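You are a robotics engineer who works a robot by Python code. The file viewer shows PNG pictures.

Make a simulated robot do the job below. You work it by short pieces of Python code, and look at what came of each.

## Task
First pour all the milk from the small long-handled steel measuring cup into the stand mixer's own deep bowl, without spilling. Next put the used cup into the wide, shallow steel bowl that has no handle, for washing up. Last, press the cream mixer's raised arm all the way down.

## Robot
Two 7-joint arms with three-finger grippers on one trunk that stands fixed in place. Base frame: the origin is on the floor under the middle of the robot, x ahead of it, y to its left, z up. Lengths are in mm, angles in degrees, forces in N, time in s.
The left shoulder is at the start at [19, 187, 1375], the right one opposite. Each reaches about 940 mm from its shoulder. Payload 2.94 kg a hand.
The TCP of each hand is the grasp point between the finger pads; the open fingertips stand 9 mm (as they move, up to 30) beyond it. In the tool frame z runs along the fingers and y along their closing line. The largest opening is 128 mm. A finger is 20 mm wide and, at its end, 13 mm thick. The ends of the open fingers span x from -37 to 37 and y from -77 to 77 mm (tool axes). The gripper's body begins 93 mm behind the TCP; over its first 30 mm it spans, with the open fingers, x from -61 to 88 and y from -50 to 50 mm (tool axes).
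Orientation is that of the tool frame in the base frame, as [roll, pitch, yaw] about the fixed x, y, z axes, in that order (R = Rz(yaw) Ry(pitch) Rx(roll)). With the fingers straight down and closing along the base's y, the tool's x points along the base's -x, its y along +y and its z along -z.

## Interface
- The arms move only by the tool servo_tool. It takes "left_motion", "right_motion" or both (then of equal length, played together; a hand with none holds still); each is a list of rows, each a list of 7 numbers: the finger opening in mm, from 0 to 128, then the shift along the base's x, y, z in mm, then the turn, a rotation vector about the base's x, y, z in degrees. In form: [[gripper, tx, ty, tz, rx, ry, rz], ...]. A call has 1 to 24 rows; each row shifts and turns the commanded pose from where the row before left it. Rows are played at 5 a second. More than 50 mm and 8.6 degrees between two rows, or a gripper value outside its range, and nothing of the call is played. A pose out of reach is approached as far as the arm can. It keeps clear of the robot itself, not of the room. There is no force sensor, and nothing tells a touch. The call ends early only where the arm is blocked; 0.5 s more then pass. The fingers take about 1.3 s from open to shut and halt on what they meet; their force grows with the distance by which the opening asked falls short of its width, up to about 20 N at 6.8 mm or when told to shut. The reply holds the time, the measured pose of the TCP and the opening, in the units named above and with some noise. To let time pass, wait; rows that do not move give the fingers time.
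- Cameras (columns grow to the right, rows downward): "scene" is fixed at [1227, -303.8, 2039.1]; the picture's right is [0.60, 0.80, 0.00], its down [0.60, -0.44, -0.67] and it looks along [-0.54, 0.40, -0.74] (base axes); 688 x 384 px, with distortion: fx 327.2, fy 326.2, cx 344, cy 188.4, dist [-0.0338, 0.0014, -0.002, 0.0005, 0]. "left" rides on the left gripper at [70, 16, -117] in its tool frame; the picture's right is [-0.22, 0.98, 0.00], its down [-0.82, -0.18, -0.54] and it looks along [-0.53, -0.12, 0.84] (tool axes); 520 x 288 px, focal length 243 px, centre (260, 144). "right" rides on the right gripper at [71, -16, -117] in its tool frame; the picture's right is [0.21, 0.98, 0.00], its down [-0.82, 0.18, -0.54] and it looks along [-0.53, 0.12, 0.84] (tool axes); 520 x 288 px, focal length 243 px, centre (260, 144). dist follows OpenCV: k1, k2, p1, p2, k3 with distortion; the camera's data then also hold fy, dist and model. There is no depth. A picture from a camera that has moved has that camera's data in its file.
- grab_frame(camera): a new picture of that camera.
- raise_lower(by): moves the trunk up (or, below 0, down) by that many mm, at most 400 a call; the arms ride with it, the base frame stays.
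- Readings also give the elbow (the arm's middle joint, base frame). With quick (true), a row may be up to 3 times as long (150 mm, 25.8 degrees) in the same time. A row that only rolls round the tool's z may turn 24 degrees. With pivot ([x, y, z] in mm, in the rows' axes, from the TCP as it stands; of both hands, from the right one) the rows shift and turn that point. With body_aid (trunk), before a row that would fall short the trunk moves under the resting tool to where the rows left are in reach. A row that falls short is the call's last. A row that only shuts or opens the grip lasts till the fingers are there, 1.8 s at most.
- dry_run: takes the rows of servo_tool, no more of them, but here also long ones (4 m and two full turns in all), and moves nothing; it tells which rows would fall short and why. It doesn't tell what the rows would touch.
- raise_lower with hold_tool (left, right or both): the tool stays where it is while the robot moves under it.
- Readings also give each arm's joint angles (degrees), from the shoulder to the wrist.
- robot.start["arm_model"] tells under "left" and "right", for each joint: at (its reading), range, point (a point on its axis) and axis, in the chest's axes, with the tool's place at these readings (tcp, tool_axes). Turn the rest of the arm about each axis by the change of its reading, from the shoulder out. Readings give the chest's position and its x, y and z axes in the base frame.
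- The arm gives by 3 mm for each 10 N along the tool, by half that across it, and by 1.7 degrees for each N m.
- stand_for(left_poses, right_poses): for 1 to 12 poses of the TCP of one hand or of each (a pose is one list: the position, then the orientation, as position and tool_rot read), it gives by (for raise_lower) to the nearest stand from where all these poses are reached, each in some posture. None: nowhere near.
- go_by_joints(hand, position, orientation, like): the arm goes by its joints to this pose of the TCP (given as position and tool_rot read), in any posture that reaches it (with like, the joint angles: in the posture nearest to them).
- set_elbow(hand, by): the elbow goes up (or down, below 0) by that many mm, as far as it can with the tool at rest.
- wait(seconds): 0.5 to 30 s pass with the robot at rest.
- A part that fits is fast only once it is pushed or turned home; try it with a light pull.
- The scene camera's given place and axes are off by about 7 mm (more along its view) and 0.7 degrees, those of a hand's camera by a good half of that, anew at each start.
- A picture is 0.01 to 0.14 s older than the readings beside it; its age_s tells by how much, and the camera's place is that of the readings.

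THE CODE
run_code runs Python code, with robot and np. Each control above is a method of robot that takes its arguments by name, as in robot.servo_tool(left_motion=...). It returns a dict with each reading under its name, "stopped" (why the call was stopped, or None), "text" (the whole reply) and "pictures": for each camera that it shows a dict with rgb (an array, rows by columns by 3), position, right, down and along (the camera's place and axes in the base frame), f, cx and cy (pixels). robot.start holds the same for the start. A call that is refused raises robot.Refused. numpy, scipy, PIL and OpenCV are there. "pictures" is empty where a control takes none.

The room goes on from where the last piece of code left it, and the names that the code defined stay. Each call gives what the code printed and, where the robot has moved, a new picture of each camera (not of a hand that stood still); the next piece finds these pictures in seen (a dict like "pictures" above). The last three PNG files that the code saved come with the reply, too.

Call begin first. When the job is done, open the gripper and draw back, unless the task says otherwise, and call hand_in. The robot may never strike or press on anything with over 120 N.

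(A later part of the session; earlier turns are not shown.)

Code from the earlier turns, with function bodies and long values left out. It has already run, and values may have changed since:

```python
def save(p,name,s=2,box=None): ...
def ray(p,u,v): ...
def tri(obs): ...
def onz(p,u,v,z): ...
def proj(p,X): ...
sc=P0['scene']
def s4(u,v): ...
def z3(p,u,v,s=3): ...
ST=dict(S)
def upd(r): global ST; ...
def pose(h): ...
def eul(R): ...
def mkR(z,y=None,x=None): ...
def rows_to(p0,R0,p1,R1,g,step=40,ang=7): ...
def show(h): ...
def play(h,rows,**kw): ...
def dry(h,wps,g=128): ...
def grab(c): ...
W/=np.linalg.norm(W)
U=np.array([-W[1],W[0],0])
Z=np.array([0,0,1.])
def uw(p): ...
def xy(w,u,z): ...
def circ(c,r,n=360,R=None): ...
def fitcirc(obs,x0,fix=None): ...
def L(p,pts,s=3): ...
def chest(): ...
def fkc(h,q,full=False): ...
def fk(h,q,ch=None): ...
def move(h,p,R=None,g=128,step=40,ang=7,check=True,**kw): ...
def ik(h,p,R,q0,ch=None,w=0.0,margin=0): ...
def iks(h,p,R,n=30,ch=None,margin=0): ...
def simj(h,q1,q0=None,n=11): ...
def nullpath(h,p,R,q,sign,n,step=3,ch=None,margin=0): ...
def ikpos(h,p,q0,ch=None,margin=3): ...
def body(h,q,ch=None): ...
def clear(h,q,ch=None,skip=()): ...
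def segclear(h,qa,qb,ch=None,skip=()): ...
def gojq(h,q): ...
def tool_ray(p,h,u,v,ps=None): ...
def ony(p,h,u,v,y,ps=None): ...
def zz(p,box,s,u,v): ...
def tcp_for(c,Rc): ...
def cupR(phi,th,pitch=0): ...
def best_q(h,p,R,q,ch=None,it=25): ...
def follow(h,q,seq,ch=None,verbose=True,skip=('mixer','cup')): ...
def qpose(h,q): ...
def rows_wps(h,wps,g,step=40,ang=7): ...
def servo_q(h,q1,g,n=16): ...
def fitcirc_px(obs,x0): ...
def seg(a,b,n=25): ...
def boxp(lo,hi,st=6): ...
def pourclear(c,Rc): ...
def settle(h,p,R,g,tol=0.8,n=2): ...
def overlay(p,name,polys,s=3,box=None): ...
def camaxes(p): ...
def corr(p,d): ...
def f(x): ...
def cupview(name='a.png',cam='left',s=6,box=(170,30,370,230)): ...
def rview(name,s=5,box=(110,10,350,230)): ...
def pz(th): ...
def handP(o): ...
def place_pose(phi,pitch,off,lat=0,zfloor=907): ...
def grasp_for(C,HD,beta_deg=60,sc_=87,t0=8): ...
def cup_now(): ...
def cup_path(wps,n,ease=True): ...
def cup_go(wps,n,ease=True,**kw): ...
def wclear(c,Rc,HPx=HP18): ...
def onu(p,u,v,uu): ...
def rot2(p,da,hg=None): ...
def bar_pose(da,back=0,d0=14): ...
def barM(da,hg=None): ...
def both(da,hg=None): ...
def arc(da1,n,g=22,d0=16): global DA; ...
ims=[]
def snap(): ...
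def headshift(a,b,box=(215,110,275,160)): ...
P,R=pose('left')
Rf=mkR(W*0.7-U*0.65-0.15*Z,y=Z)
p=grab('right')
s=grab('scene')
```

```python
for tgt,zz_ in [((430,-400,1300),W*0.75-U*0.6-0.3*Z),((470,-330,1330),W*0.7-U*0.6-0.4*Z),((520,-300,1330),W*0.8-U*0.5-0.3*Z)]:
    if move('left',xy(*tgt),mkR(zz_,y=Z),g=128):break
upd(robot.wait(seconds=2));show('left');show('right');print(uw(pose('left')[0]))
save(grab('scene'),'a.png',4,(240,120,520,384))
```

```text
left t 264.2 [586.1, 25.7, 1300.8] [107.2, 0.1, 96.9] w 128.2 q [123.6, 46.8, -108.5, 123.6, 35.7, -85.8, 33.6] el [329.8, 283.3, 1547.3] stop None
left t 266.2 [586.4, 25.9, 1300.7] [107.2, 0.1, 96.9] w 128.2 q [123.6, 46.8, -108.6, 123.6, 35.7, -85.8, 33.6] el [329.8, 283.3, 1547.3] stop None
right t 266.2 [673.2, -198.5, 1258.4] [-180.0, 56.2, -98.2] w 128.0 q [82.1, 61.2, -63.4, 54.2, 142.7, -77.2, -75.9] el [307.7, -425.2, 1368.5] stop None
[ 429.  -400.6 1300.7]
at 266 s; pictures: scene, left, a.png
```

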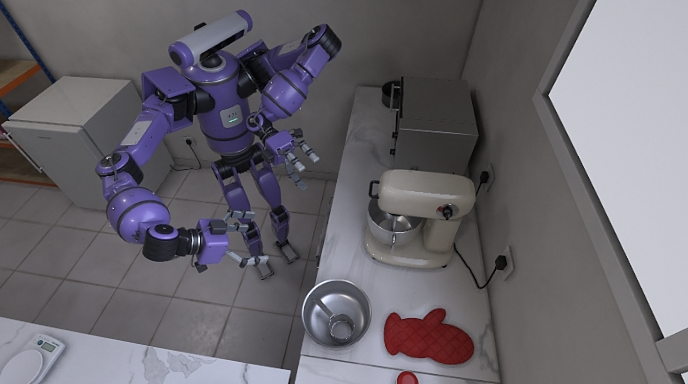

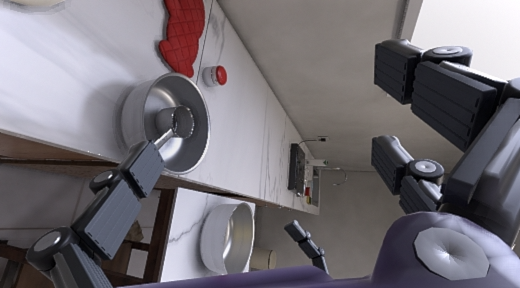

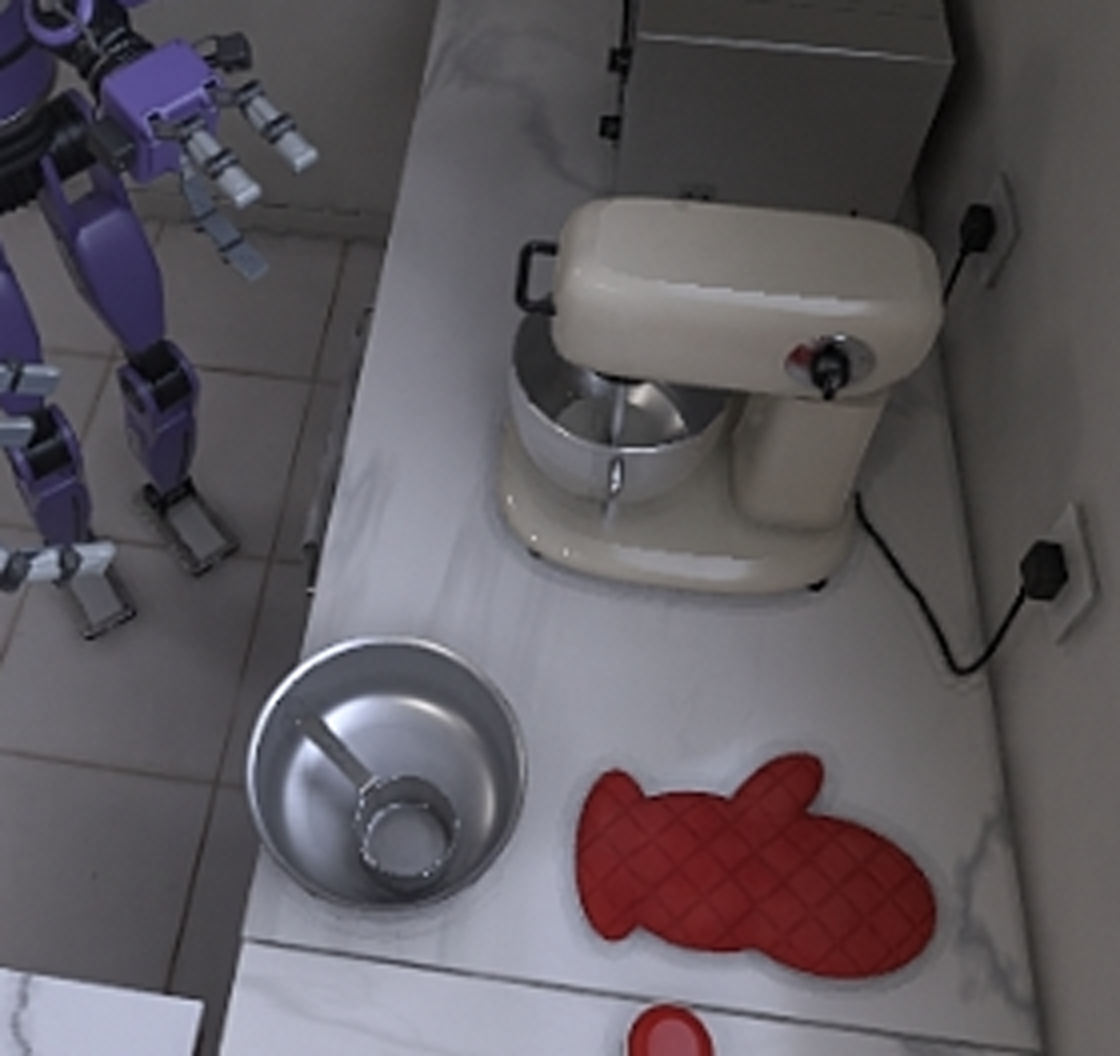

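Request:
hand_in()

```text
Handed in.
```

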